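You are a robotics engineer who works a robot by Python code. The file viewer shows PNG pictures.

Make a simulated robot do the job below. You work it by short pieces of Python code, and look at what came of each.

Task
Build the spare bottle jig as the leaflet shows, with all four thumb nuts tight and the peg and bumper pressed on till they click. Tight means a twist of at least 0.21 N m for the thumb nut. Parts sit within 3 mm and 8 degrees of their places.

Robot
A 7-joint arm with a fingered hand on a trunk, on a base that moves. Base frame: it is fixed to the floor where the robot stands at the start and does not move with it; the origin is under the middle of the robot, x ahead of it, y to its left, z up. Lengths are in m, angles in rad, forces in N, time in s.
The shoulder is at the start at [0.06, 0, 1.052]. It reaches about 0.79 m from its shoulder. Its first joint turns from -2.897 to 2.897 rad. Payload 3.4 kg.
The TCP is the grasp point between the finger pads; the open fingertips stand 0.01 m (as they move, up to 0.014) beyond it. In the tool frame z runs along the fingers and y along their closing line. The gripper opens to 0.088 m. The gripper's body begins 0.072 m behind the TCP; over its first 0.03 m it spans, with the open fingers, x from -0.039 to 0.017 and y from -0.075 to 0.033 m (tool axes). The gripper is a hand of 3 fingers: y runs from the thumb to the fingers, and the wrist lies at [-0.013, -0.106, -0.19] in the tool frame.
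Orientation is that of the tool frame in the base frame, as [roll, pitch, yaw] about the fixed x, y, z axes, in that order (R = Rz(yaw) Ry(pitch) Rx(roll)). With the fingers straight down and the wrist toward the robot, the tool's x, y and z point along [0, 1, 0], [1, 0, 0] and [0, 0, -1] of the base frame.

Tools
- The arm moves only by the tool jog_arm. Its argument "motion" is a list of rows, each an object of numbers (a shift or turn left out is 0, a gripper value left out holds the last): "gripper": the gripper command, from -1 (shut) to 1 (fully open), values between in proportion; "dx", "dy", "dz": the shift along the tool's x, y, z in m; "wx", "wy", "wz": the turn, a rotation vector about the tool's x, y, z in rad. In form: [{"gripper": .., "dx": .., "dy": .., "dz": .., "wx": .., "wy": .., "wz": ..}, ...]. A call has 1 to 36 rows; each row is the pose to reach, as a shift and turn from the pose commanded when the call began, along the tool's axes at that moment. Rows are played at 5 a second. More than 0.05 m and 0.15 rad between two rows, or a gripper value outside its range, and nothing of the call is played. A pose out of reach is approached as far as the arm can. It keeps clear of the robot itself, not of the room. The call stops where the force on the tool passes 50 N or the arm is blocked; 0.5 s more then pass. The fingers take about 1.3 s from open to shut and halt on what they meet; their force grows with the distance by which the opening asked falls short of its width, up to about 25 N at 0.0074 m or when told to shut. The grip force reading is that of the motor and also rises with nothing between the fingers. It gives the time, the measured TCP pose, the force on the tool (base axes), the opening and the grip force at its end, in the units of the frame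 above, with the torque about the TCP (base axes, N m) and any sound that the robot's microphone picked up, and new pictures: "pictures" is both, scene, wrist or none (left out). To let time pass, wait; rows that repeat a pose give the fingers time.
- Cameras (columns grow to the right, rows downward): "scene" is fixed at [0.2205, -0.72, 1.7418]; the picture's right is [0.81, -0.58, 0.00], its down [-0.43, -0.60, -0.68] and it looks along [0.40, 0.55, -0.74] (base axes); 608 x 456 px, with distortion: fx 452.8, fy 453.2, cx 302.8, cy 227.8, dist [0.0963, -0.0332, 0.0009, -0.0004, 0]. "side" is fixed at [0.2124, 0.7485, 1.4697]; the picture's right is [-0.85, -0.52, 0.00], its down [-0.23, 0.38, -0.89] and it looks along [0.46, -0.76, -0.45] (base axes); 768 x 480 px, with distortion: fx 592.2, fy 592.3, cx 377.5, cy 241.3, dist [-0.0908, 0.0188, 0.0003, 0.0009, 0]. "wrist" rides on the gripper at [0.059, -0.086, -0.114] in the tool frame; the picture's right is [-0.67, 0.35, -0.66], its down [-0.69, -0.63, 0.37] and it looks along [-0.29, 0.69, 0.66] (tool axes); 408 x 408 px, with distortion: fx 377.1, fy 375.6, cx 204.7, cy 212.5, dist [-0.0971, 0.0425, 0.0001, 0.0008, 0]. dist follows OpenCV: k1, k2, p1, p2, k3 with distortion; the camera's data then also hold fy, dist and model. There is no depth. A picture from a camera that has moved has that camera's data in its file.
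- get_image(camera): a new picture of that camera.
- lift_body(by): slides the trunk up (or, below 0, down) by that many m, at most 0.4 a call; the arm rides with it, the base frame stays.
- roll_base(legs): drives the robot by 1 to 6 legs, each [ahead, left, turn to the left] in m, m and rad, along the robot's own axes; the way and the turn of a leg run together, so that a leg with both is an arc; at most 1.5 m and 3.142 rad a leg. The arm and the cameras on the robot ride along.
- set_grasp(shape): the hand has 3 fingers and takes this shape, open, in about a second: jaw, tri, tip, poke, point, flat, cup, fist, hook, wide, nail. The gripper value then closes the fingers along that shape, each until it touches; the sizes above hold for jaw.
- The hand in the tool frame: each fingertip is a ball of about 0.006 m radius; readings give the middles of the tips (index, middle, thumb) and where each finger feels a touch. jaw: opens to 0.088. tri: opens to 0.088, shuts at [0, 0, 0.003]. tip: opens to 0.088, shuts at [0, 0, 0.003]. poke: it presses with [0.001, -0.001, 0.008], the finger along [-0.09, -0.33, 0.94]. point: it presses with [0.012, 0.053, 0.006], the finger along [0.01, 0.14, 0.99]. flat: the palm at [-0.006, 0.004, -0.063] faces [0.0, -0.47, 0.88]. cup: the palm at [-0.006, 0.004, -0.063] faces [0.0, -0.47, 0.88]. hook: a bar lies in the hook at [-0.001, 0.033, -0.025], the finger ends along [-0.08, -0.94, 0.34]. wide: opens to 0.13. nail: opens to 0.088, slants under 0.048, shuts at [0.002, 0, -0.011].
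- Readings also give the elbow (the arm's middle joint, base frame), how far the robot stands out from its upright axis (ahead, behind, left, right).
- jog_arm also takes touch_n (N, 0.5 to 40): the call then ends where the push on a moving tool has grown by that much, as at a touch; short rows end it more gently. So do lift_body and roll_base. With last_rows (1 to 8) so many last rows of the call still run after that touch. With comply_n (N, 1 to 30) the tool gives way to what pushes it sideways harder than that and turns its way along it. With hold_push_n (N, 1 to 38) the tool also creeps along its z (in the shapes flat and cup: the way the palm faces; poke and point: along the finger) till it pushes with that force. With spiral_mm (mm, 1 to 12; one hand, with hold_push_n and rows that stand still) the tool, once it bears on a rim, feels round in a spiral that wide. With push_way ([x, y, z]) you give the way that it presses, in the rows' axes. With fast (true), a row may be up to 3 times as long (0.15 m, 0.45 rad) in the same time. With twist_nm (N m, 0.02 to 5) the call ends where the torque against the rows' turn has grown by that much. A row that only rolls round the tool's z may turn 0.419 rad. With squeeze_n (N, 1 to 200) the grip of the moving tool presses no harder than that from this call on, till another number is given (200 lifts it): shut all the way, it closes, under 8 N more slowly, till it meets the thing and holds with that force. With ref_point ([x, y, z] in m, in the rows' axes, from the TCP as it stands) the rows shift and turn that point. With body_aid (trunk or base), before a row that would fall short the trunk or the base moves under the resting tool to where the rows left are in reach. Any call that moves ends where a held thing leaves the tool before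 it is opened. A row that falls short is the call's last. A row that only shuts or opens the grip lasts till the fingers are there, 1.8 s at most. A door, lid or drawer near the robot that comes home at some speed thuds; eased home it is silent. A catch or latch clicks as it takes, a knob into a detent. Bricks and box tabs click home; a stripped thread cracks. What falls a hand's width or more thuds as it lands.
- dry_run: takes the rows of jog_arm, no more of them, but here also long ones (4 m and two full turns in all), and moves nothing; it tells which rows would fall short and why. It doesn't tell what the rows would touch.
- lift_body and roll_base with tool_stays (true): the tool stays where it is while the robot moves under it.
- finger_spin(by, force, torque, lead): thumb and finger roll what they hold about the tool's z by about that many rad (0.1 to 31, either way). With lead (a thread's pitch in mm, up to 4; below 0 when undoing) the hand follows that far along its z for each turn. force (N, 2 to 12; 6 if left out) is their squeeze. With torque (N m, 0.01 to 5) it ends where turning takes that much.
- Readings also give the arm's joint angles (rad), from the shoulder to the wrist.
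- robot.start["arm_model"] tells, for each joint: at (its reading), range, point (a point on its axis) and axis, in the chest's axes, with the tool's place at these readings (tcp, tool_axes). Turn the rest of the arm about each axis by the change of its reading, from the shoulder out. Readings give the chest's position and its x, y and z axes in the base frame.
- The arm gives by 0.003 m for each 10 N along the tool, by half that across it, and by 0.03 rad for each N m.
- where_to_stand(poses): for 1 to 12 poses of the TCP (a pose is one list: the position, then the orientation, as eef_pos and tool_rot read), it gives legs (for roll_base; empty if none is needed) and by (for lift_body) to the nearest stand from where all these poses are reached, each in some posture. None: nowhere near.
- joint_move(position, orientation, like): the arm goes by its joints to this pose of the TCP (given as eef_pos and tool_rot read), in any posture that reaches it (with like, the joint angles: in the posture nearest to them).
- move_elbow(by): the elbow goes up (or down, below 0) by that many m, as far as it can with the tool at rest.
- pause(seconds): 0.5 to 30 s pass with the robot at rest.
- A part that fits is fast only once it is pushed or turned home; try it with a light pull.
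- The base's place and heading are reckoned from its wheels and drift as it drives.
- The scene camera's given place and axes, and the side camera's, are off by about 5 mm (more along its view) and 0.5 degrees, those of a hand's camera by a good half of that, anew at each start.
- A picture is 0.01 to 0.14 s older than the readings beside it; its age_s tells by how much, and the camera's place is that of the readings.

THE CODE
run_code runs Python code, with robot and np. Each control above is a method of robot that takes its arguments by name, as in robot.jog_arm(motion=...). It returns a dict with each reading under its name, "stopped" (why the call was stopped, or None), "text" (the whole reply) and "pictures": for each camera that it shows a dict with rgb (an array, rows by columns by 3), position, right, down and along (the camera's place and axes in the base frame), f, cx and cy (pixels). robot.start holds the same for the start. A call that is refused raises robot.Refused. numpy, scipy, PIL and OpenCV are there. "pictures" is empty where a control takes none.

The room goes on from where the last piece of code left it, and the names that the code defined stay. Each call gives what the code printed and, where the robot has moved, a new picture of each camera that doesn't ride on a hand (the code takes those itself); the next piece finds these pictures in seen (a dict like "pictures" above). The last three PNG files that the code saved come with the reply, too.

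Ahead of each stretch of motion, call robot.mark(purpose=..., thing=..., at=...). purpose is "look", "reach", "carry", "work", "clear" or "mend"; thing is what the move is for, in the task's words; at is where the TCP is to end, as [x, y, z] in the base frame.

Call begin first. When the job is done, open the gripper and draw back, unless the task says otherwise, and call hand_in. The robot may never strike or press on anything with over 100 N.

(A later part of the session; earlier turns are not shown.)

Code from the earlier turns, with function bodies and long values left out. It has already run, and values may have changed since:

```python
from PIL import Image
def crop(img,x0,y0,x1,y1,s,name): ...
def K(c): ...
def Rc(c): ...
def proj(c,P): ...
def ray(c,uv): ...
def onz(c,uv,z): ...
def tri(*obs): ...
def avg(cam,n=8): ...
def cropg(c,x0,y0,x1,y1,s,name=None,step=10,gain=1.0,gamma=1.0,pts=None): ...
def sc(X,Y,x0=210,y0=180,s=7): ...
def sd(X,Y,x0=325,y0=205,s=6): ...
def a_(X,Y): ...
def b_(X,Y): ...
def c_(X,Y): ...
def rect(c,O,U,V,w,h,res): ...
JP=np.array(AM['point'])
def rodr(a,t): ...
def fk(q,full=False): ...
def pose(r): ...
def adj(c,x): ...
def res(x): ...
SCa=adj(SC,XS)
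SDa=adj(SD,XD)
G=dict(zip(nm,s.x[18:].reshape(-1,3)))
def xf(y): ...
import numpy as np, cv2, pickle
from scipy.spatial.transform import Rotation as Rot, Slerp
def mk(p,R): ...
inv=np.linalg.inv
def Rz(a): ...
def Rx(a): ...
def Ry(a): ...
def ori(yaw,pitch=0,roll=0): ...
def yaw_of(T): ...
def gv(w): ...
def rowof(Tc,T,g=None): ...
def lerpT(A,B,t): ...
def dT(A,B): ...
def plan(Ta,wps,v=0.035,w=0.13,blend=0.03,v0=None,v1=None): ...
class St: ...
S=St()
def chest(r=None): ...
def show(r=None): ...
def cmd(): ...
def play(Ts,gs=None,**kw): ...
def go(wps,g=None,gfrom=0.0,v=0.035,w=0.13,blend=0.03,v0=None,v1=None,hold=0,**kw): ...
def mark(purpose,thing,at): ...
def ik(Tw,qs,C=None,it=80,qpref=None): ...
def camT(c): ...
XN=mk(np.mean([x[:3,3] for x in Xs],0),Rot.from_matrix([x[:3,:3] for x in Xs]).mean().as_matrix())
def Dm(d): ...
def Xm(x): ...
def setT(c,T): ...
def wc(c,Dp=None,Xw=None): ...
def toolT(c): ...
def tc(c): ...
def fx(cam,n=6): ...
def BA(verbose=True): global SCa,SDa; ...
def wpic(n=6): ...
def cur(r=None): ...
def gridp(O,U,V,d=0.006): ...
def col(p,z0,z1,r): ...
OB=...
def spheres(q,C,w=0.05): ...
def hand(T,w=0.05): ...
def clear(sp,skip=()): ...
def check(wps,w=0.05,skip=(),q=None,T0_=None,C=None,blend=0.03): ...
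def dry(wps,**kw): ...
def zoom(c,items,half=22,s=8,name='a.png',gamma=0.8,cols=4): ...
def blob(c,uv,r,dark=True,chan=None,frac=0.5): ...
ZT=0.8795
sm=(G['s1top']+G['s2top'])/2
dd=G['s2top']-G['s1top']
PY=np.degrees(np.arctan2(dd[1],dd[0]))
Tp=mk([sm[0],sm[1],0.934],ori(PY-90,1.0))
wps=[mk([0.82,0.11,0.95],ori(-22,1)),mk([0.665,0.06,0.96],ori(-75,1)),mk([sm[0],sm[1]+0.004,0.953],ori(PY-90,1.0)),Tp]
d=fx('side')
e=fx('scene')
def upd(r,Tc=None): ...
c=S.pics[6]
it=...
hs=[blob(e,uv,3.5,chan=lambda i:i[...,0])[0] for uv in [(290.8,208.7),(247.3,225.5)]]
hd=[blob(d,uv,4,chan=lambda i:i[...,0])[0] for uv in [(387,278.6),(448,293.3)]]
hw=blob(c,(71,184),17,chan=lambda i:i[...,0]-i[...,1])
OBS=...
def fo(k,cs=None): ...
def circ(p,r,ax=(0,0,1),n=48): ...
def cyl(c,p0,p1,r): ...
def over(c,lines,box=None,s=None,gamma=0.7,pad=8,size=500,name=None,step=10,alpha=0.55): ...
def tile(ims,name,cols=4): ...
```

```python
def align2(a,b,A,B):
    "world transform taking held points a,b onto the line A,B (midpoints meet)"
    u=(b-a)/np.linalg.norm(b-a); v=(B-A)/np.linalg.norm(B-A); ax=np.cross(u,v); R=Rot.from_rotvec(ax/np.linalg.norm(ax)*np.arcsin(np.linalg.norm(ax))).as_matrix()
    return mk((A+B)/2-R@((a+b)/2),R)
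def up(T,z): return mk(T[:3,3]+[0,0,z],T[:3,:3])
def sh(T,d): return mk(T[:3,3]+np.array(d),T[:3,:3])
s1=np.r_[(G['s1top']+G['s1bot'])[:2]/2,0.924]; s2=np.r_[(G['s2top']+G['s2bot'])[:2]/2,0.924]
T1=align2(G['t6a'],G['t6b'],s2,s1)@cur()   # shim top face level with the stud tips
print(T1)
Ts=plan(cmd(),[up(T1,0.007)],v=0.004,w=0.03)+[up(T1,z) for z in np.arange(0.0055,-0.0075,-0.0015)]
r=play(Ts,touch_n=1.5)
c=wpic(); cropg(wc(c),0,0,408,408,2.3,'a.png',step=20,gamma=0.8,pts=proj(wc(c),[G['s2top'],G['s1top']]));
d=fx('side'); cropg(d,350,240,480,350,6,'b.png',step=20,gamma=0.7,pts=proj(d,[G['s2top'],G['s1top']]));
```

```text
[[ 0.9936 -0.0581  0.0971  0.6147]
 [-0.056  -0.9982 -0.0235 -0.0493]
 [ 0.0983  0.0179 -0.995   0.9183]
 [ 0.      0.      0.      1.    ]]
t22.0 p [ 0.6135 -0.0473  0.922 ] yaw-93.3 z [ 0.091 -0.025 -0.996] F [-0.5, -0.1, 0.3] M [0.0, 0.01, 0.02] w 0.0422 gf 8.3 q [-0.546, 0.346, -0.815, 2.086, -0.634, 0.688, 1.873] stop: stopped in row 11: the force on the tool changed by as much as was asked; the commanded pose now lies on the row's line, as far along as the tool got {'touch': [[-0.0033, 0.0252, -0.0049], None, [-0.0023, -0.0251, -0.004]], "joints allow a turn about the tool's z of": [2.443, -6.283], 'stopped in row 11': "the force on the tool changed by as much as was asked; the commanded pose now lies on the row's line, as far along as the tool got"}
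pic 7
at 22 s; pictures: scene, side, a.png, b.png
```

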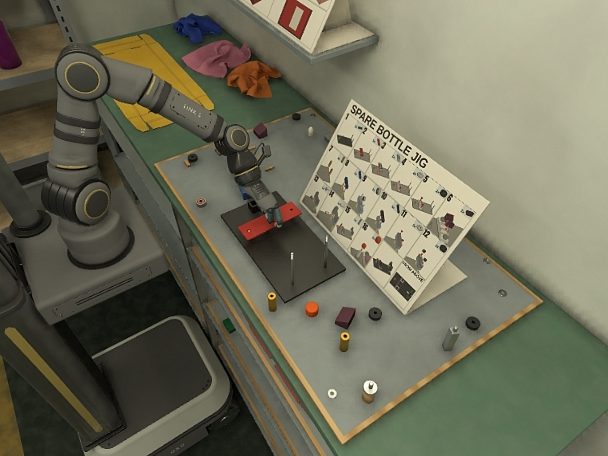

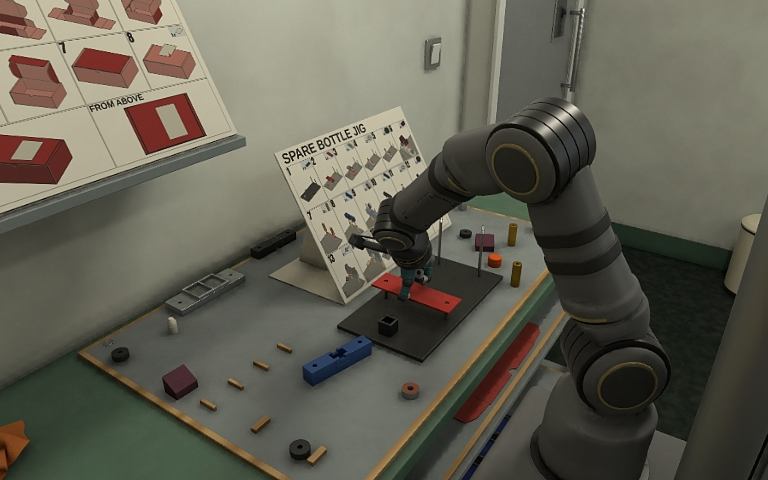

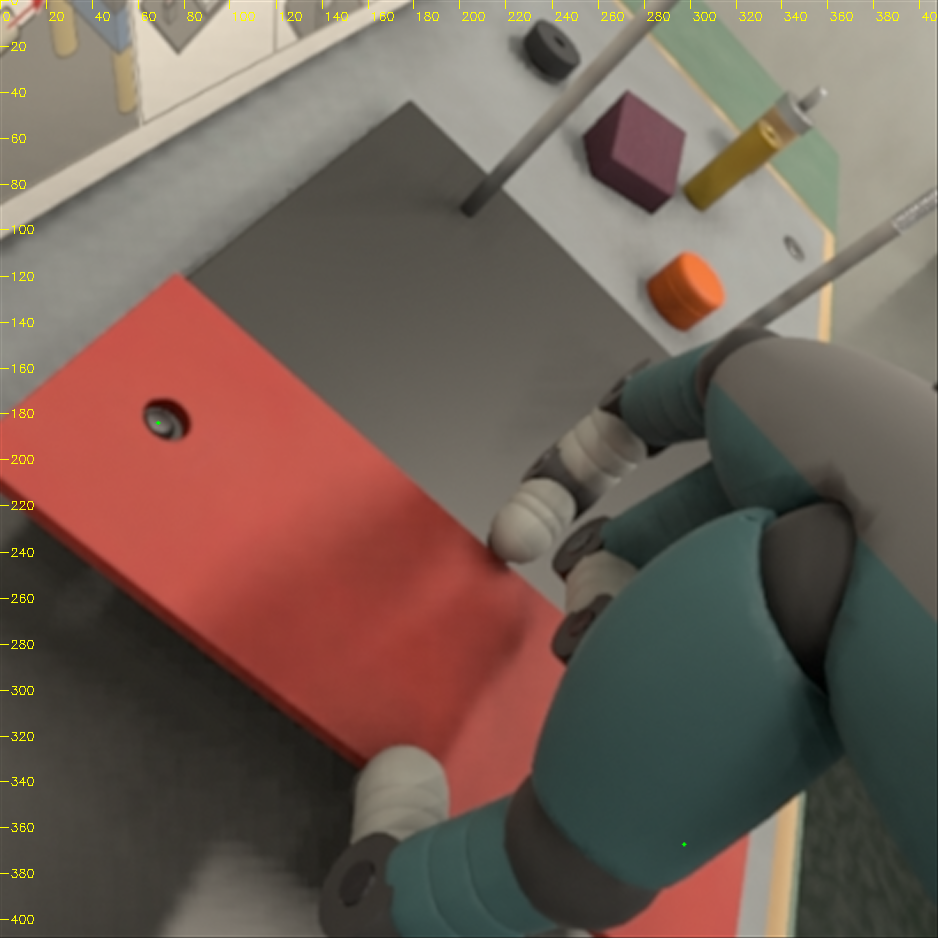

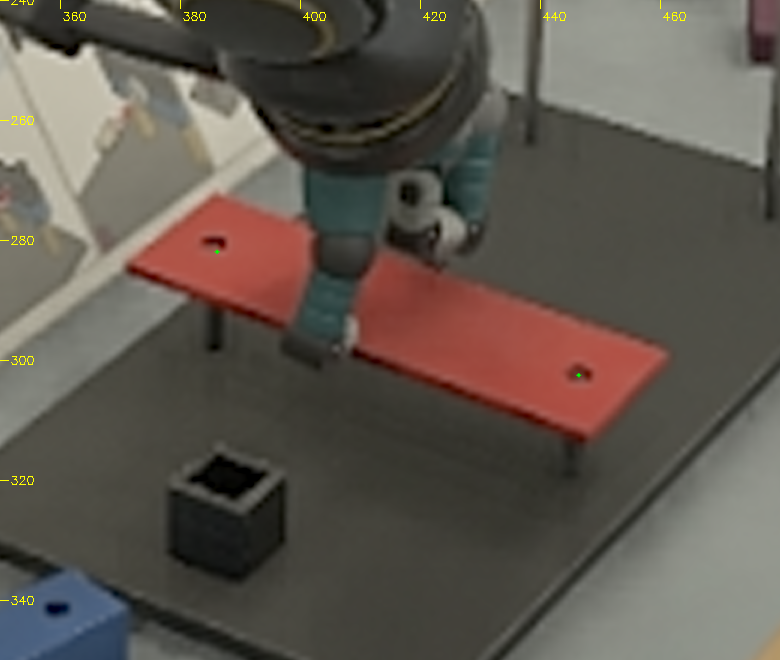

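```python
e=fx('scene'); c=wc(7)
tile([over(c,cyl(c,G['s2top']-[0,0,0.004],G['s2top'],0.003),size=500,pad=14,alpha=0.3),
 over(d,cyl(d,G['s2top']-[0,0,0.004],G['s2top'],0.003),size=400,pad=5,alpha=0.3),over(d,cyl(d,G['s1top']-[0,0,0.004],G['s1top'],0.003),size=400,pad=5,alpha=0.3),
 cropg(c,48,160,96,208,10.4,step=10,gamma=0.6),over(e,cyl(e,G['s2top']-[0,0,0.004],G['s2top'],0.003),size=400,pad=5,alpha=0.3),over(e,cyl(e,G['s1top']-[0,0,0.004],G['s1top'],0.003),size=400,pad=5,alpha=0.3)],'a.png',3)
hs=[blob(e,proj(e,p+[0,0,0.002])[0],3.5,chan=lambda i:i[...,0]-i[...,1])[0] for p in (s2,s1)]
hd=[blob(d,proj(d,p+[0,0,0.002])[0],4,chan=lambda i:i[...,0]-i[...,1])[0] for p in (s2,s1)]
for a,b in zip(hs,hd): print(tri((e,a),(d,b)))
print(s2,s1); hw=blob(c,(72.5,182.5),17,chan=lambda i:i[...,0]-i[...,1]); print(hw,onz(c,hw[0],0.927))
print(np.array([x[:3,3] for x in S.xs]).mean(0),np.array([x[:3,3] for x in S.xs]).std(0))
```

```text
(array([ 0.6731, -0.049 ,  0.9279]), [array([ 0.1, -0.1]), array([0.1, 0.1])])
(array([ 0.5494, -0.0445,  0.9248]), [array([ 0., -0.]), array([0., 0.])])
[ 0.6737 -0.0509  0.924 ] [ 0.55   -0.0452  0.924 ]
(array([ 72.1341, 182.4468]), array([16.1192, 20.707 ])) [ 0.6728 -0.0499  0.927 ]
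[ 0.0585 -0.0854 -0.1137] [0.0011 0.0008 0.0007]
at 22 s; pictures: a.png
```

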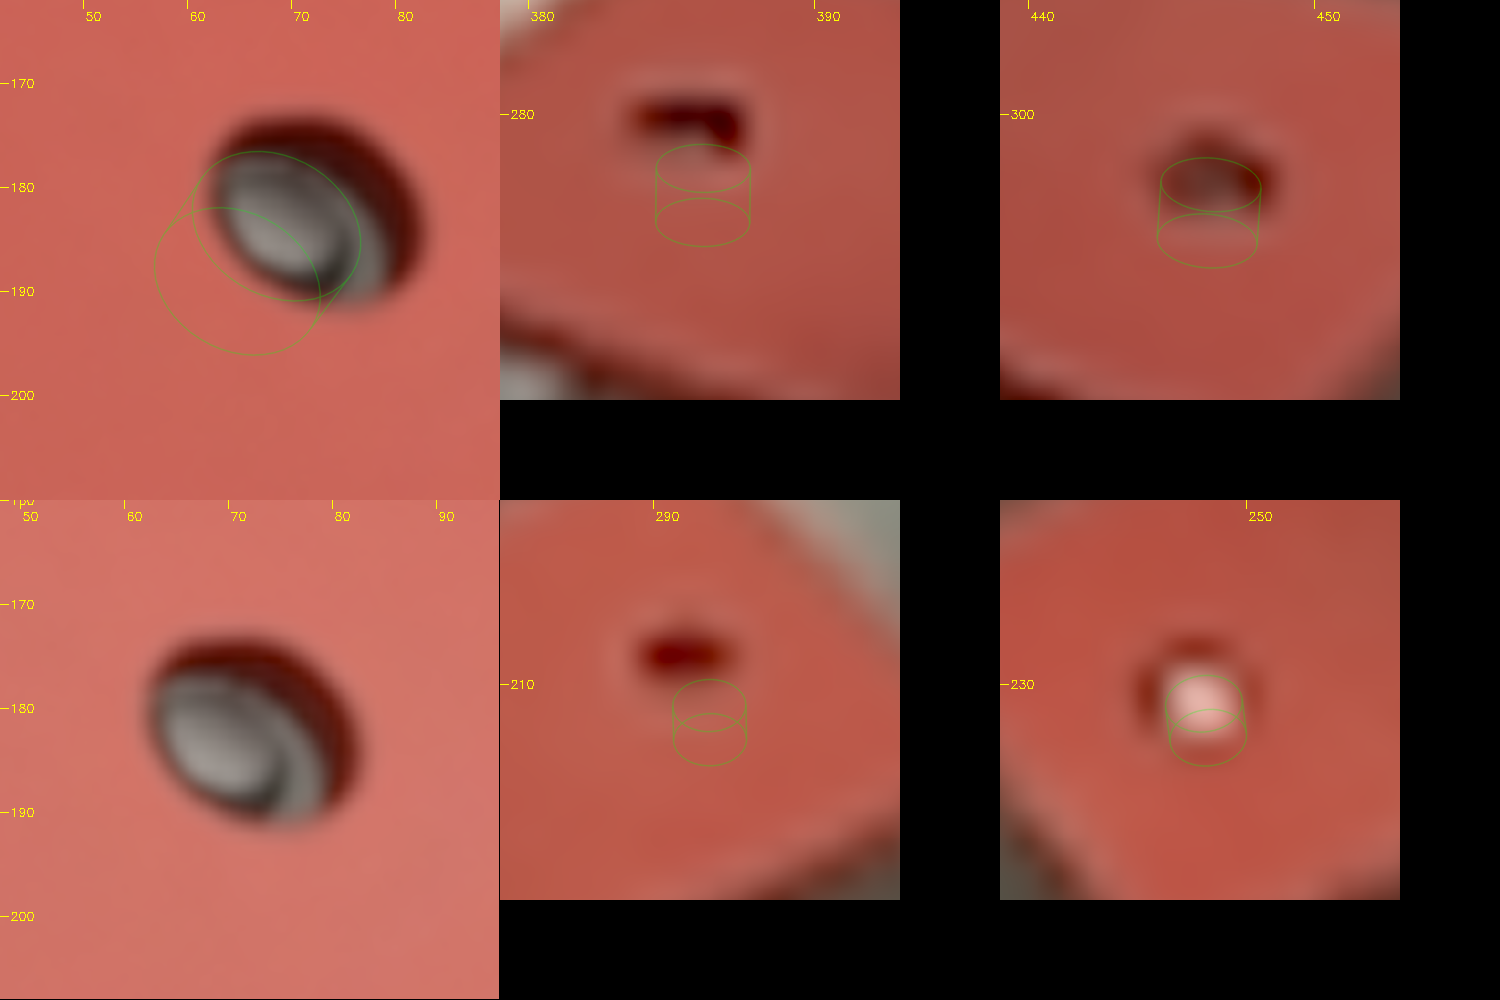

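```python
T=cur(); T2=mk(s1+[0.0005,-0.0005,0],Rz(-0.45))@mk(-s1,np.eye(3))@T
Ts=[T2,up(T2,-0.001)]+[up(T2,-z) for z in np.arange(0.0025,0.012,0.002)]+[up(T2,-z) for z in np.arange(0.014,0.0285,0.0035)]
r=play(Ts,touch_n=3)
c=wpic(); cropg(wc(c),0,80,300,330,3,'a.png',step=20,gamma=0.8,pts=proj(wc(c),[G['s2top'],G['s1top']]));
d=fx('side'); cropg(d,350,240,480,350,5,'b.png',step=20,gamma=0.7,pts=proj(d,[G['s2top'],G['s1top']]));
```

```text
t24.9 p [ 0.6153 -0.0471  0.8943] yaw-93.4 z [ 0.092 -0.025 -0.995] F [0.2, -0.8, 1.1] M [-0.01, 0.03, -0.02] w 0.0422 gf 7.9 q [-0.522, 0.435, -0.794, 2.096, -0.611, 0.606, 1.908] stop: None {'touch': [[-0.0041, 0.0248, -0.0052], None, [-0.0022, -0.0248, -0.0038]], "joints allow a turn about the tool's z of": [2.443, -6.283]}
   err mm [1.3 1.2 0.3] deg 0.34
pic 8
at 25 s; pictures: scene, side, a.png, b.png
```

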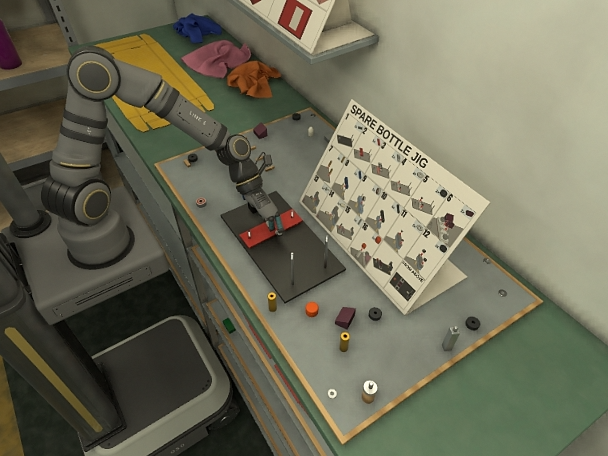

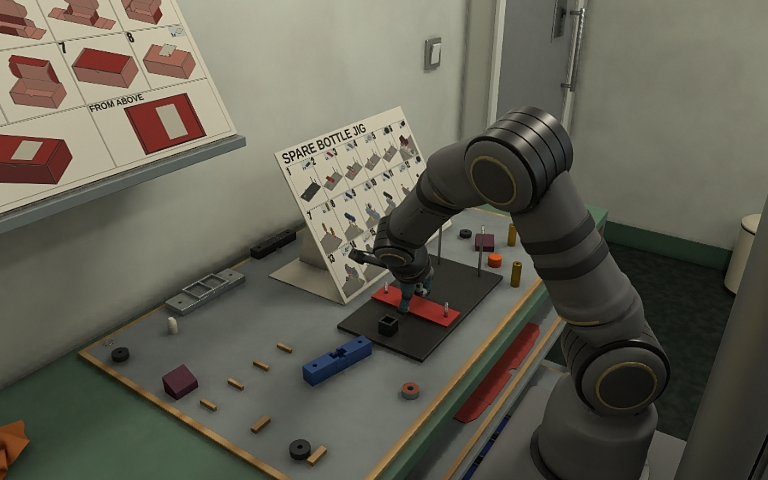

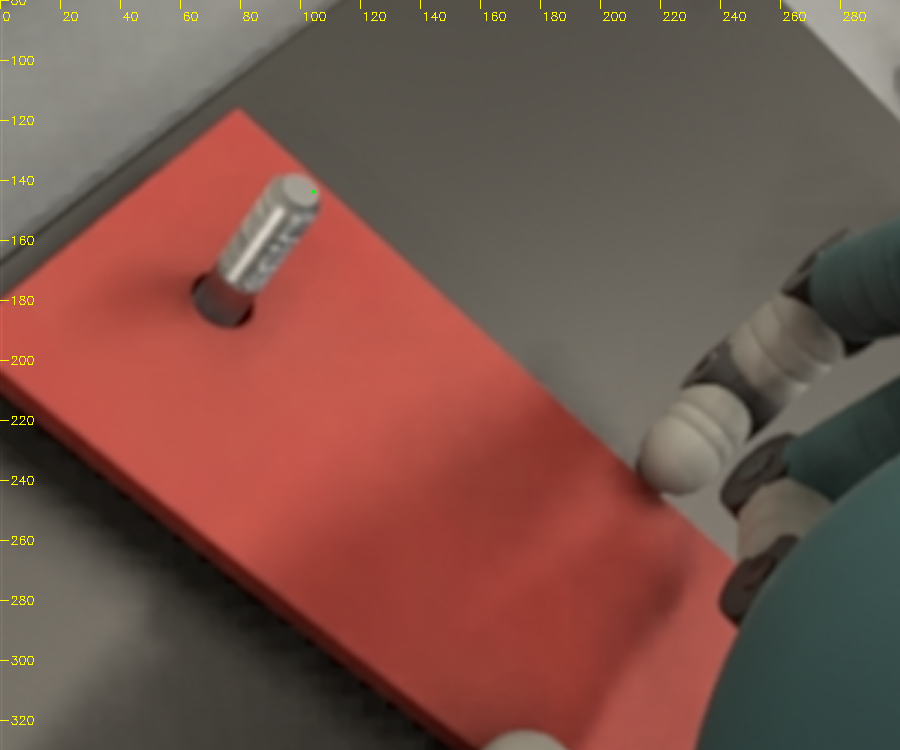

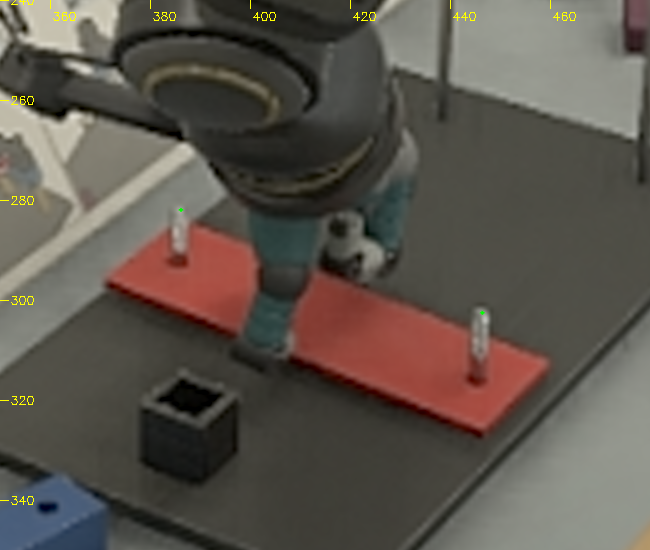

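```python
for c in S.pics:
    r=c['r']; Tc_=camT(c)@inv(XN); Te=pose(r); Tf=mk(r['chest position'],Rot.from_matrix(np.array(r['chest axes']).T).as_matrix())@fk(r['joint angles'])
    print(c['id'],Tc_[:3,3],((Te-Tc_)[:3,3]*1000).round(1),((Tf-Tc_)[:3,3]*1000).round(1),r['chest position'],np.array(r['chest axes'])[2],r['robot x, y, heading'])
for i in range(3):
    c=robot.get_image(camera='wrist')['pictures']['wrist']; print(c['position'],c['age_s'])
d2=fx('side'); tile([over(cc,cyl(cc,G[k+'bot'],G[k+'top'],0.003),size=330,pad=4) for k,cc in [('s1',d2),('s2',d2),('l1',d2),('s2',wc(8)),('l2',wc(8)),('l2',wc(7)),('l2',wc(6))]],'a.png')
```

```text
0 [ 0.3613 -0.2331  1.1063] [-1.3  0.9 -0.4] [ 0.2  0.1 -0.5] [-0.0008, 0.0003, 1.0514] [-0.0006  0.0002  1.    ] [0.0019, -0.0021, 0.007]
1 [ 0.5449 -0.0998  1.1057] [ 0.8 -0.9  0.5] [ 0.3 -0.1  0.4] [0.1948, 0.1508, 1.0516] [-0.0011  0.      1.    ] [0.1974, 0.1491, -0.049]
2 [0.8555 0.1023 0.9258] [-0.4 -1.7  0.6] [ 0.1 -1.5 -0.3] [0.1962, 0.1514, 1.0522] [0.0002 0.0005 1.    ] [0.1973, 0.149, -0.049]
3 [0.8585 0.1019 0.8792] [-0.1  1.   0.5] [ 0.5 -0.6  0.4] [0.1961, 0.1513, 1.0522] [0.     0.0004 1.    ] [0.1973, 0.149, -0.049]
4 [0.8572 0.102  0.8782] [ 0.3  1.3 -0.5] [ 0.2 -0.6 -2.9] [0.1958, 0.1513, 1.0501] [-0.0004  0.0007  1.    ] [0.1973, 0.149, -0.049]
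5 [0.8577 0.1035 0.907 ] [-1.8 -0.9 -1.3] [-0.8 -0.6 -2.4] [0.1958, 0.1514, 1.0513] [0.0001 0.0005 1.    ] [0.1973, 0.149, -0.049]
6 [ 0.6127 -0.0497  0.9313] [-1.5  1.  -0.8] [-0.1  0.9 -0.8] [0.1954, 0.1514, 1.0513] [-0.0002  0.0005  1.    ] [0.1973, 0.149, -0.049]
7 [ 0.6141 -0.0479  0.922 ] [-0.5  1.3 -0. ] [-0.2 -0.2 -1.7] [0.1955, 0.1513, 1.0513] [-0.0002  0.0004  1.    ] [0.1973, 0.149, -0.049]
8 [ 0.6159 -0.0477  0.8943] [-0.9  0.1 -0.6] [-1.  -0.4 -1.2] [0.1955, 0.1513, 1.0513] [-0.0002  0.0004  1.    ] [0.1973, 0.149, -0.049]
[0.6686 0.0375 1.011 ] 0.049
[0.6686 0.0375 1.011 ] 0.049
[0.6686 0.0375 1.011 ] 0.049
at 25 s; pictures: a.png
```

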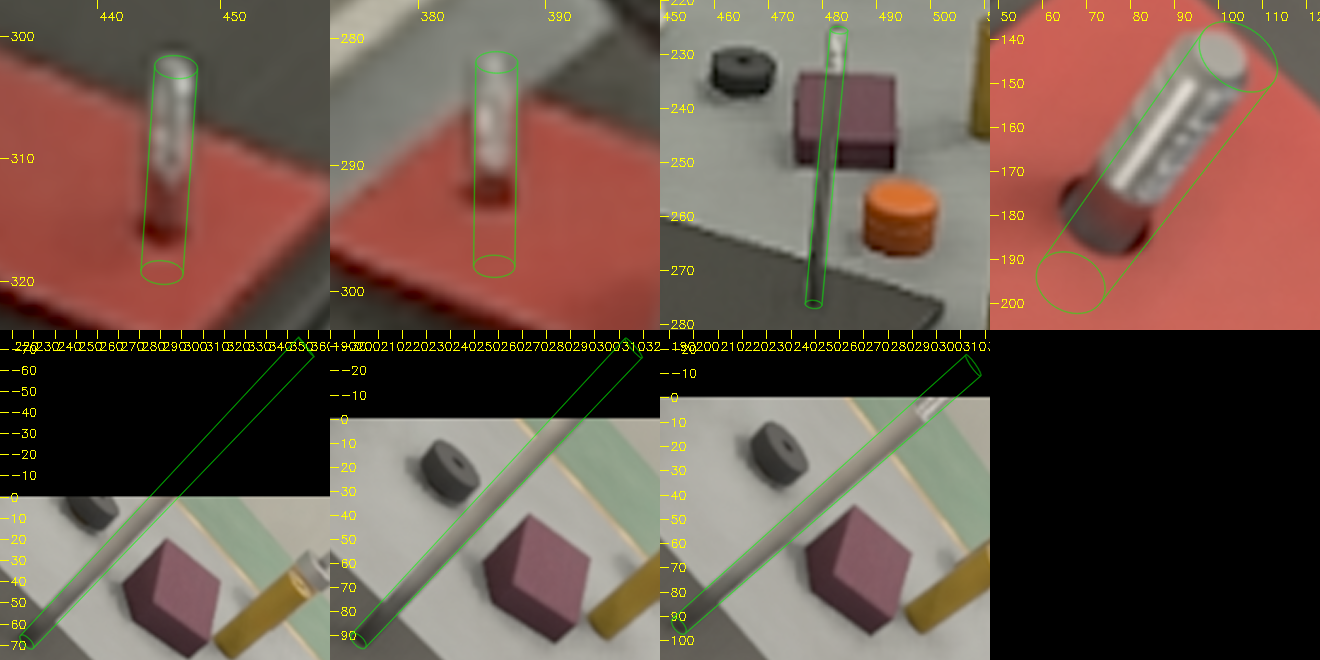

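```python
def fkT(r): return mk(r['chest position'],Rot.from_matrix(np.array(r['chest axes']).T).as_matrix())@fk(r['joint angles'])
def fuse(r,c,off):
    Tc_=camT(c)@inv(XN); Te=pose(r); Tf=fkT(r); m=(Tc_[:3,3]+Te[:3,3])/2-Tf[:3,3]
    if off is None: off=(m*0.6,Tf[:3,3])
    else:
        dist=np.linalg.norm(Tf[:3,3]-off[1]); k=0.3 if dist<0.05 else 0.5
        off=(off[0]+k*(m-off[0]),Tf[:3,3])
    R=Rot.from_matrix([Tc_[:3,:3],Te[:3,:3],Tf[:3,:3]]).mean([1,1,1.5]).as_matrix()
    return mk(Tf[:3,3]+off[0],R),off
off=None
for i,c in enumerate(S.pics):
    c['rawT']=camT(c); T,off=fuse(c['r'],c,off); c.update(setT(c,T@XN))
S.off=off; S.Tm=T; S.Tc=T.copy()
def upd(r,Tc=None):
    S.r=r; S.log.append({k:v for k,v in r.items() if k!='pictures'})
    c=robot.get_image(camera='wrist')['pictures']['wrist']; S.xs.append(inv(pose(r))@camT(c))
    S.Tm,S.off=fuse(r,c,S.off); S.Tc=S.Tm.copy(); show()
    if Tc is not None and not r['stopped']: print('   err mm',((cur()-Tc)[:3,3]*1000).round(1),'deg %.2f'%np.degrees(dT(Tc,cur())[1]))
    return r
def show(r=None):
    r=r or S.r; T=cur()
    ex={k:v for k,v in r.items() if k not in ('stopped','text','time_s','eef_pos','tool_rot','wrist_force','wrist_torque','grip_width','gripper_force','shape','fingertips','joint angles','elbow','trunk travel left (down, up)','robot x, y, heading','stands out','chest position','chest axes','pictures','arm_model') and not k.startswith('stopped in') and not k.startswith('joints allow')}
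    print('t%.1f'%r['time_s'],'p',T[:3,3],'yaw%.1f'%yaw_of(T),'z',T[:3,2].round(3),'F',r['wrist_force'],'M',r['wrist_torque'],'w',r['grip_width'],'gf',r['gripper_force'],'q',np.round(r['joint angles'],2).tolist(),'stop:',(r['stopped'] or '-')[:90],ex)
def wpic(n=6):
    c=avg('wrist',n); c['r']={k:v for k,v in S.r.items() if k!='pictures'}; c['stand']=S.stand; c['rawT']=camT(c); c.update(setT(c,S.Tm@XN)); S.pics.append(c); c['id']=len(S.pics)-1; print('pic',c['id'])
    return c
OBS+=[(8,'s2top',(99.5,143.3),0.8)]
BA(); print(cur())
T=cur(); r=play([up(T,-z) for z in np.arange(0.002,0.0125,0.0015)],touch_n=2.5)
T=cur(); mark('clear','red shim plate',up(T,0.06))
r=play([up(T,0.0005),up(T,0.001)],[gv(0.06)]*2)
go([up(T,0.06)],v=0.025)
c=wpic(); cropg(wc(c),0,0,408,408,2.3,'a.png',step=20,gamma=0.8,pts=proj(wc(c),[G['s2top'],G['s1top'],G['l2bot'],G['c_fr']]));
```

```text
big D shimC1 [-0.1 -1.4]
cost 45.1 Xw [ 0.0011 -0.0028  0.0011 -0.0023  0.0008  0.0035] D [-0.0014  0.0007  0.0035]
[[ 0.9943 -0.0567  0.0899  0.6133]
 [-0.0546 -0.9982 -0.0258 -0.0469]
 [ 0.0912  0.0207 -0.9956  0.8941]
 [ 0.      0.      0.      1.    ]]
t26.4 p [ 0.6131 -0.0472  0.8886] yaw-93.2 z [ 0.091 -0.025 -0.996] F [-0.2, 0.0, 0.2] M [0.03, 0.02, 0.0] w 0.0422 gf 7.7 q [-0.52, 0.45, -0.79, 2.1, -0.61, 0.59, 1.91] stop: stopped in row 5: the force on the tool changed by as much as was asked; the commanded pos {'touch': [[-0.0037, 0.0251, -0.0045], None, [-0.0026, -0.0247, -0.0041]]}
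t28.2 p [ 0.6126 -0.0501  0.8944] yaw-93.3 z [ 0.093 -0.018 -0.995] F [-0.5, -4.1, 10.8] M [0.43, 0.0, -0.01] w 0.0595 gf 0.0 q [-0.5, 0.44, -0.79, 2.09, -0.6, 0.6, 1.89] stop: - {'touch': [None, None, [-0.0044, -0.0358, 0.0044]]}
   err mm [-0.5 -2.9  4.8] deg 0.44
t29.7 p [ 0.615  -0.0438  0.9451] yaw-93.2 z [ 0.087 -0.032 -0.996] F [0.4, -0.9, -0.7] M [0.02, 0.0, -0.01] w 0.0601 gf 0.1 q [-0.58, 0.28, -0.83, 2.06, -0.64, 0.77, 1.84] stop: - {}
   err mm [ 1.9  3.4 -3.5] deg 0.46
pic 9
at 30 s; pictures: scene, side, a.png
```

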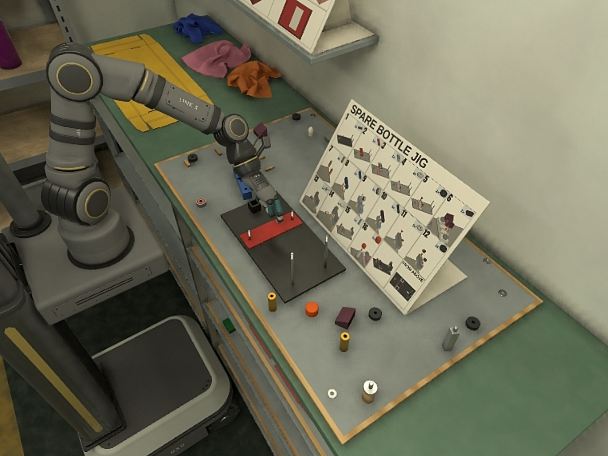

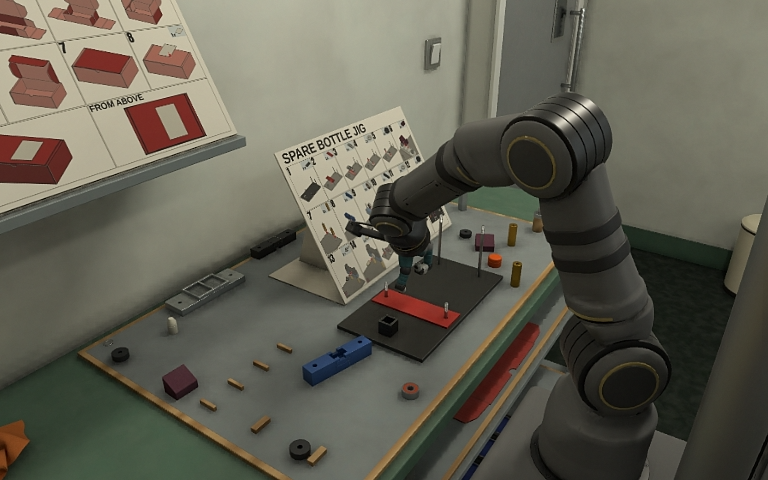

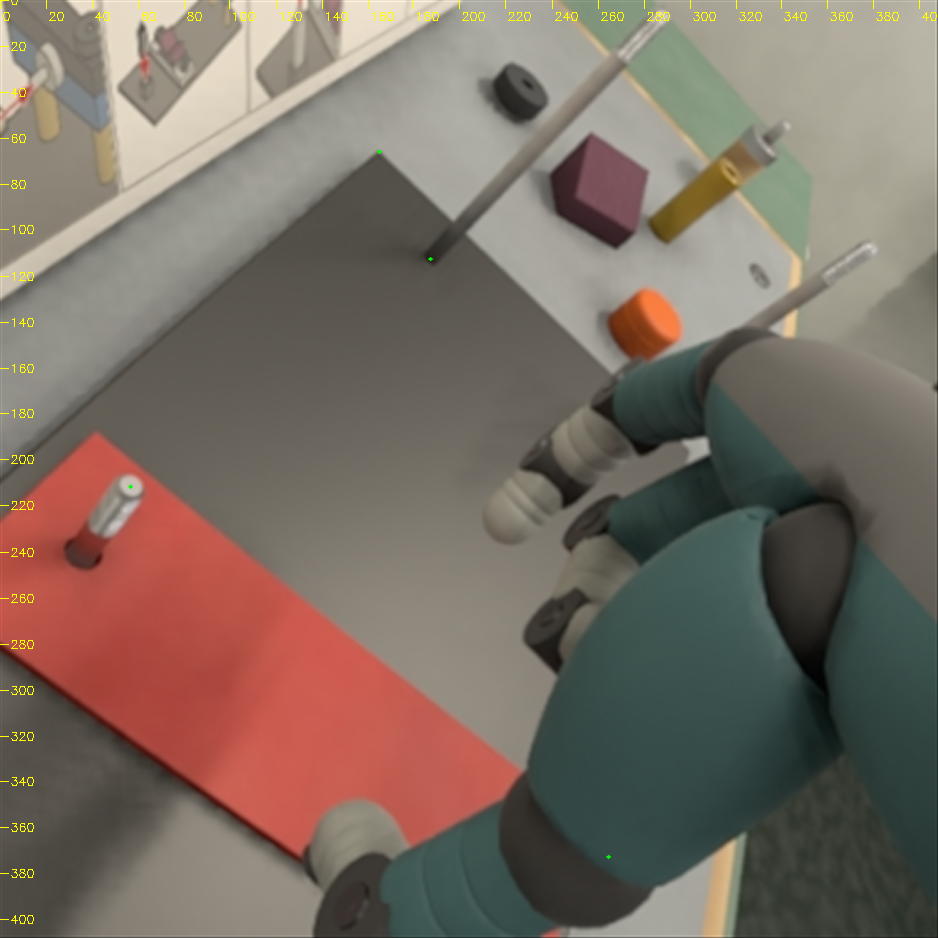

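```python
OBS+=[(9,'s2top',(56.8,211.6),0.6),(9,'c_fr',(165,66),0.6),(9,'l2bot',(186.6,112.8),0.8),(9,'l1top',(380,107.5),0.8)]
BA()
FR={}
for k,a,b,dd in [('nl',(143,104),(162,91),(581,372)),('fl',(167,61),(184,49),(502,333)),('fr',(245,133),(263,127),(640,261)),('nr',(234,181),(255,173),(712,297))]:
    FR[k],e=tri((wc(2),a),(wc(5),b),(SDa,b_(*dd))); print(k,FR[k],e)
for k in ['gc1','gc2','gc3','gc4','greyh1','greyh2','washFL','nutFL','pegtop']: print(k,G[k])
print(tri((wc(2),(67,75)),(SDa,b_(506,453))))
print('wall/bench', onz(wc(2),[(84,0),(108,22),(250,141)],ZT-0.002), onz(SCa,[(246,46),(290,90),(560,305),(600,338)],ZT-0.002))
print('prop',onz(SDa,[(299.2,260),(326,269.7)],ZT+0.003))
SH=(chest()@np.r_[JP[1],1])[:3]; print(SH)
```

```text
big D shimC1 [-0.1 -1.4]
cost 45.5 Xw [ 0.0011 -0.0028  0.0012 -0.0023  0.0006  0.0036] D [-0.0014  0.0007  0.0036]
nl [0.9558 0.1423 0.8997] [array([-1.3,  1. ]), array([ 1. , -0.1]), array([-0.2, -0.2])]
fl [1.0046 0.1397 0.9005] [array([-0.7,  0.6]), array([ 1. , -0.6]), array([-0. ,  0.1])]
fr [0.9998 0.0652 0.9001] [array([-0.6,  1.3]), array([ 1.1, -1.2]), array([-0.1,  0.1])]
nr [0.9611 0.0615 0.8922] [array([-0.1, -0.4]), array([0.4, 0.1]), array([0.1, 0.1])]
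gc1 [0.9588 0.1828 0.8935]
gc2 [1.0083 0.1799 0.8937]
gc3 [0.9473 0.0285 0.8935]
gc4 [0.998  0.0251 0.8935]
greyh1 [0.9831 0.1656 0.8936]
greyh2 [0.9745 0.0427 0.8936]
washFL [1.0062 0.3073 0.8803]
nutFL [0.9507 0.3219 0.8939]
pegtop [0.9362 0.2245 0.9095]
(array([0.9581, 0.1832, 0.8822]), [array([ 0.1, -0.2]), array([0., 0.])])
wall/bench [[1.0327 0.2021 0.8775]
 [1.0308 0.182  0.8775]
 [1.0318 0.0394 0.8775]] [[ 1.0783  0.8434  0.8775]
 [ 1.0365  0.4793  0.8775]
 [ 1.0066 -0.5916  0.8775]
 [ 1.0002 -0.6831  0.8775]]
prop [[ 0.9085 -0.0927  0.8825]
 [ 0.8366 -0.0887  0.8825]]
[0.2545 0.1481 1.0514]
at 30 s; pictures: none, as the robot has not moved
```

```python
OB['wall']=gridp([xf(-0.7)+0.578,-0.7,0.88],[0.0436*1.3,1.3,0],[0,0,0.4],0.008)
OB['prop']=np.r_[gridp([0.9085,-0.0927,0.88],[-0.16,0.008,0],[-0.04,0,0.11]),gridp([0.9085,-0.0927,0.88],[-0.014,-0.25,0],[-0.06,0,0.2])]
PK=np.array([0.001,-0.001,0.002])
def tipT(p,R,off=PK): return mk(np.array(p)-R@off,R)
Rp=ori(-3,22)
Tb=tipT([0.968,0.117,0.915],Rp)
wps=[mk([0.66,0.03,0.975],ori(-70,5)),mk([0.85,0.117,0.965],ori(-10,17)),tipT([0.962,0.117,0.94],Rp),Tb]
check(wps,0.0); dry(wps)
mark('reach','grey cradle bar',tipT([0.968,0.117,0.90],Rp))
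r=robot.set_grasp(shape='poke'); upd(r); print(r['fingertips'])
go(wps,blend=0.06,v1=0.006); print(S.r['fingertips'])
c=wpic(); ft=np.array(S.r['fingertips']); tw=cur()[:3,:3]@ft[0]+cur()[:3,3]; print(tw)
cropg(wc(c),0,0,408,408,2.3,'a.png',step=20,gamma=0.8,pts=proj(wc(c),[G['greyh1'],G['greyh2'],tw,[tw[0],tw[1],0.8935],FR['nl'],FR['fl']]));
```

```text
rows 18 ikerr 0.0000 q [ 0.17  1.1   0.32  0.89 -0.84  0.18  0.58] [(0.035, 'wall', 'finger', 17), (0.048, 'table', 'thumb', 17), (0.054, 'leaf', 'finger', 7), (0.058, 's2', 'finger', 1)]
every row is in reach
fingertips at the last pose, as now bent (base frame): [[1.002, 0.11, 0.934], [0.952, 0.106, 0.952], [0.935, 0.114, 0.907]]
t31.3 p [ 0.6148 -0.0438  0.9451] yaw-93.1 z [ 0.086 -0.034 -0.996] F [0.0, 0.5, -0.2] M [-0.01, 0.01, 0.02] w 0.0 gf 0.1 q [-0.58, 0.28, -0.83, 2.06, -0.65, 0.77, 1.85] stop: - {}
[[0.0007, 0.0046, 0.0039], [-0.0071, -0.0023, -0.036], [0.0104, 0.002, -0.0322]]
t35.5 p [0.9688 0.1136 0.9177] yaw-3.2 z [ 0.377 -0.015 -0.926] F [0.3, 1.2, -0.1] M [0.01, -0.04, -0.01] w 0.0 gf 0.1 q [0.17, 1.11, 0.33, 0.88, -0.82, 0.18, 0.56] stop: - {}
   err mm [ 0.7 -2.4  0.5] deg 0.34
[[0.0012, 0.0014, 0.0024], [-0.0079, -0.0023, -0.041], [0.0055, -0.0027, -0.0349]]
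pic 10
[0.9711 0.1146 0.916 ]
at 36 s; pictures: scene, side, a.png
```

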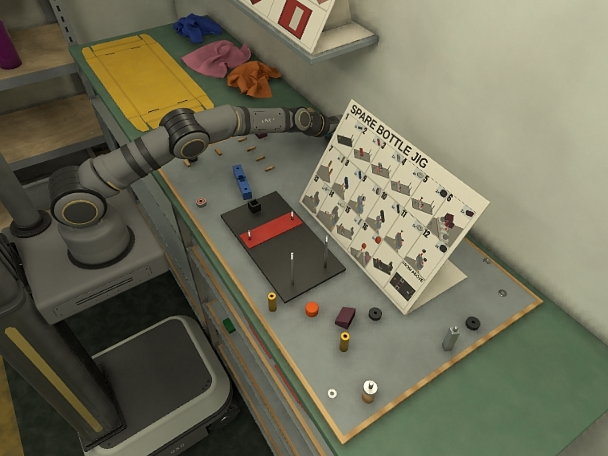

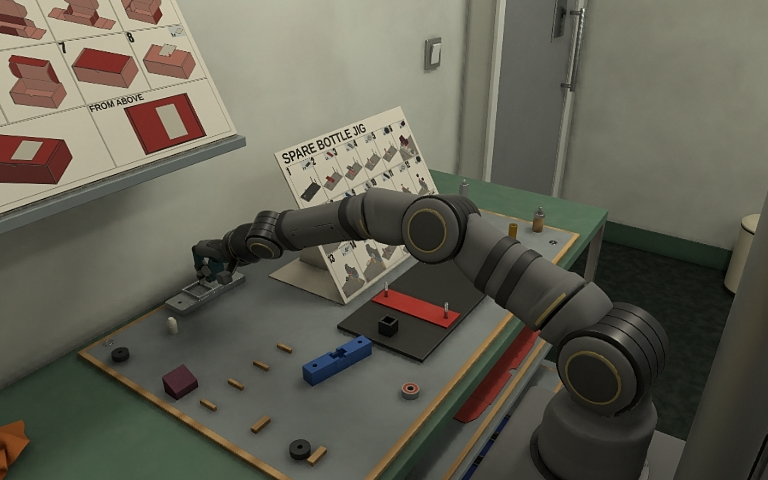

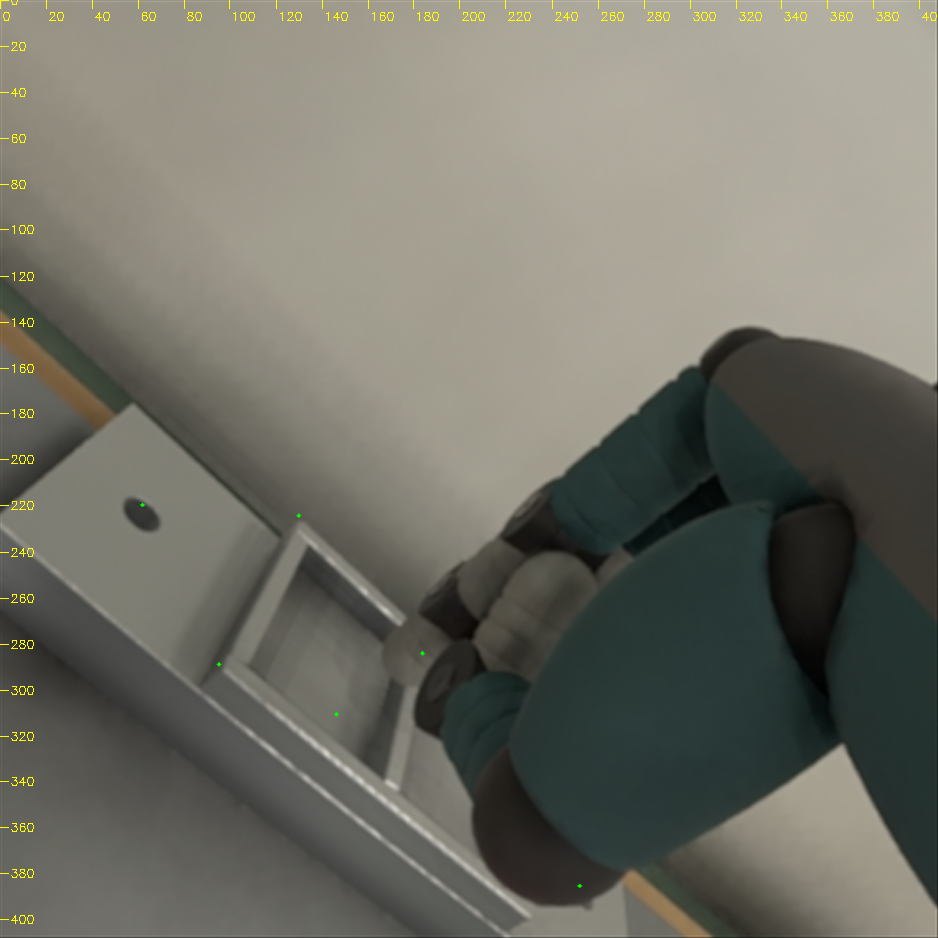

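```python
OBS+=[(10,'greyh1',(61.6,223.3),0.6),(10,'gc2',(58,175),0.8)]
T=cur(); T=sh(T,[-0.002,0.001,0])
r=play([up(T,-z) for z in (0.004,0.008,0.011,0.013,0.015,0.017,0.019,0.021)],touch_n=2)
T=cur(); print('tip',T[:3,:3]@np.array(r['fingertips'][0])+T[:3,3])
Te=sh(T,[-0.072,0.003,0.0005]); mark('work','grey cradle bar',Te)
go([sh(T,[-0.004,0,0.0005]),Te],v=0.009,blend=0,v0=0.004,v1=0.004)
c=wpic(); d=fx('side')
cropg(wc(c),0,0,408,408,2,'a.png',step=20,gamma=0.8); cropg(d,150,230,300,340,6,'b.png',step=20,gamma=0.7);
```

```text
t37.7 p [0.9657 0.115  0.9   ] yaw-3.2 z [ 0.375 -0.014 -0.927] F [0.1, 0.1, 0.5] M [0.02, 0.02, -0.01] w 0.0 gf 0.1 q [0.14, 1.12, 0.26, 0.91, -0.82, 0.13, 0.61] stop: stopped in row 8: the force on the tool changed by as much as was asked; the commanded pos {'touch': [[0.0021, -0.0005, 0.0078], None, None]}
tip [0.9666 0.117  0.8986]
t40.2 p [0.8945 0.1179 0.9013] yaw-3.2 z [ 0.378 -0.015 -0.926] F [3.1, 0.0, 1.1] M [0.01, 0.0, 0.0] w 0.0 gf 0.1 q [-0.16, 0.82, -0.26, 1.46, -0.59, -0.2, 0.74] stop: - {'touch': [[0.0012, -0.0023, 0.0019], None, None]}
   err mm [ 0.8 -0.1  0.8] deg 0.15
pic 11
at 40 s; pictures: scene, side, a.png, b.png
```

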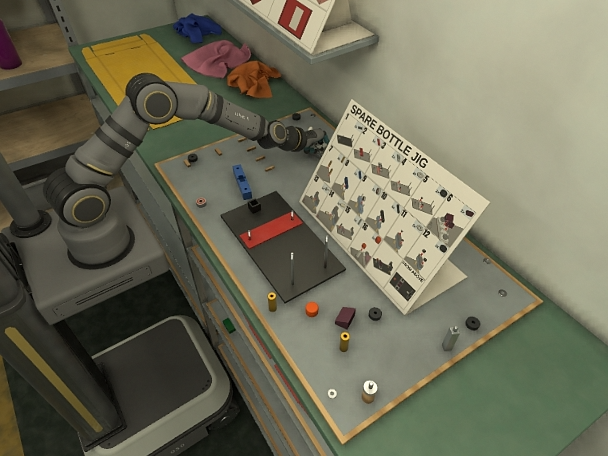

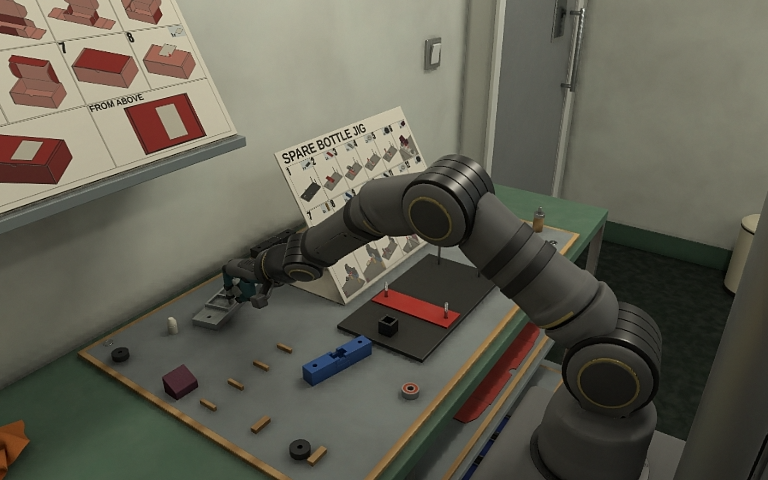

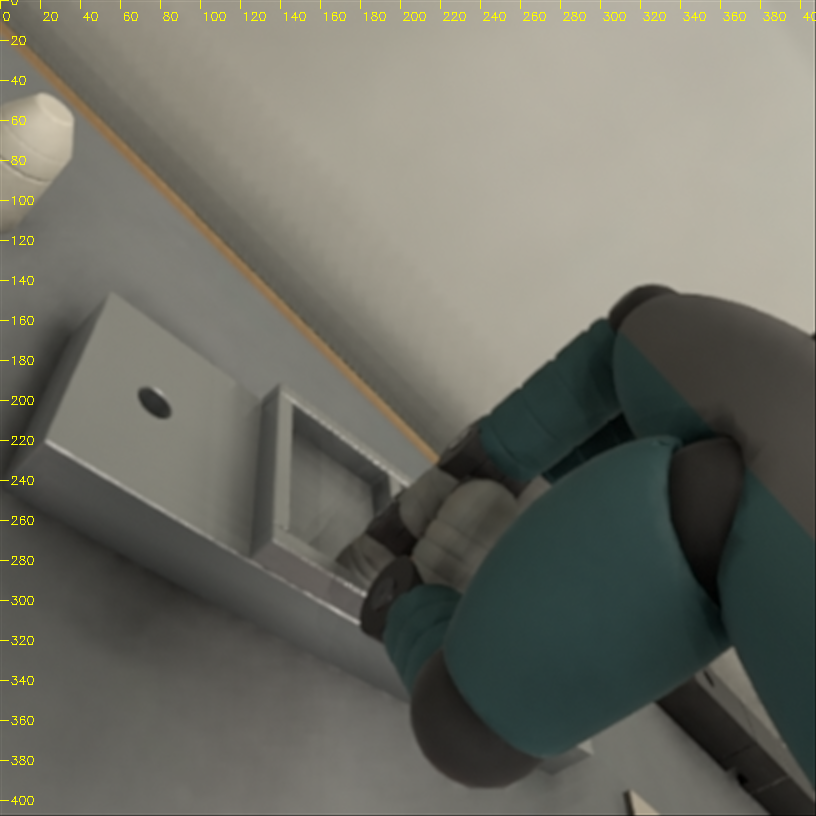

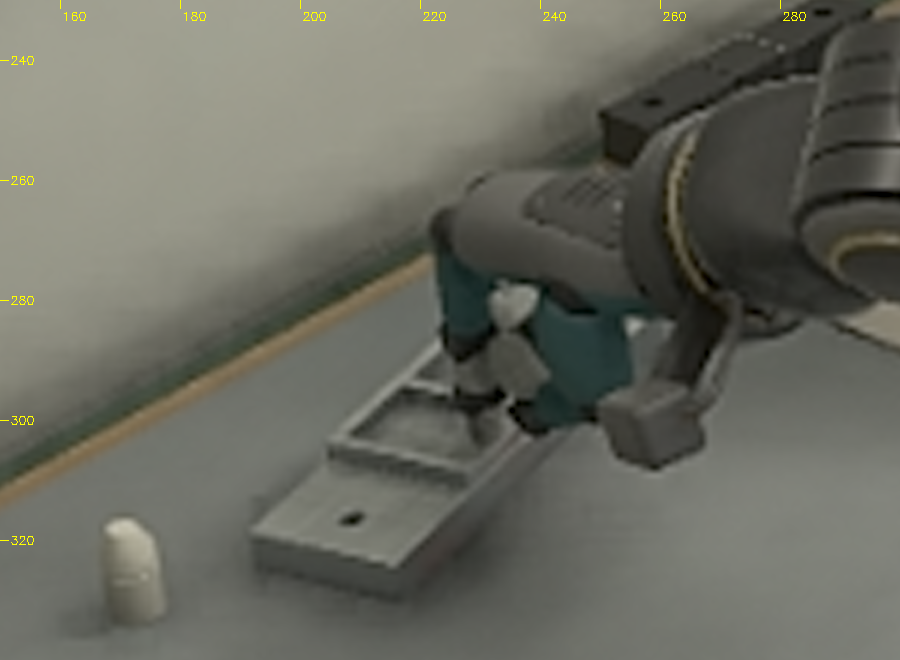

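```python
c=wc(11); zb=0.8935
h1=onz(c,blob(c,(77.3,201),14)[0],zb); c1=onz(c,(22.5,220),zb); c2=onz(c,(55.5,146),zb); print(h1,c1,c2)
print(onz(d,[(150+351/6,230+519/6),(150+396/6,230+568/6),(150+249/6,230+531/6)],zb))
e1=onz(c,[(22.5,220),(180,311)],zb); e2=onz(c,[(55.5,146),(131,199.5)],zb)
for e_ in (e1,e2): v=e_[0]-e_[1]; print(np.degrees(np.arctan2(v[1],v[0])))
v=c2-c1; print(np.degrees(np.arctan2(v[1],v[0])),np.linalg.norm(v))
v=e1[0]-e1[1]; v/=np.linalg.norm(v); bc=h1-v*0.0618; yb=np.degrees(np.arctan2(v[1],v[0]))-90; print(bc,yb)
Tpre=mk([bc[0],bc[1],0.935],ori(yb,2))
wps=[up(cur(),0.02),Tpre]; check(wps,0.088); dry(wps+[up(Tpre,-0.045)])
```

```text
[0.9018 0.1714 0.8935] [0.8745 0.1816 0.8935] [0.9226 0.1919 0.8935]
[[0.9028 0.1712 0.8935]
 [0.8735 0.1823 0.8935]
 [0.9236 0.1917 0.8935]]
102.41504800619084
103.46082051055409
12.032334569062213 0.04918863861010109
[0.9151 0.1111 0.8935] 12.415048006190844
rows 7 ikerr 0.0000 q [ 0.39  1.24  1.01  0.66 -0.84  0.84 -0.14] [(0.029, 'shelf', 'wrist', 6), (0.031, 'table', 'thumb', 0), (0.043, 'leaf', 'wrist', 6), (0.051, 'wall', 'finger', 6)]
every row is in reach
fingertips at the last pose, as now bent (base frame): [[0.917, 0.111, 0.887], [0.914, 0.1, 0.93], [0.912, 0.113, 0.924]]
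at 40 s; pictures: scene, side
```

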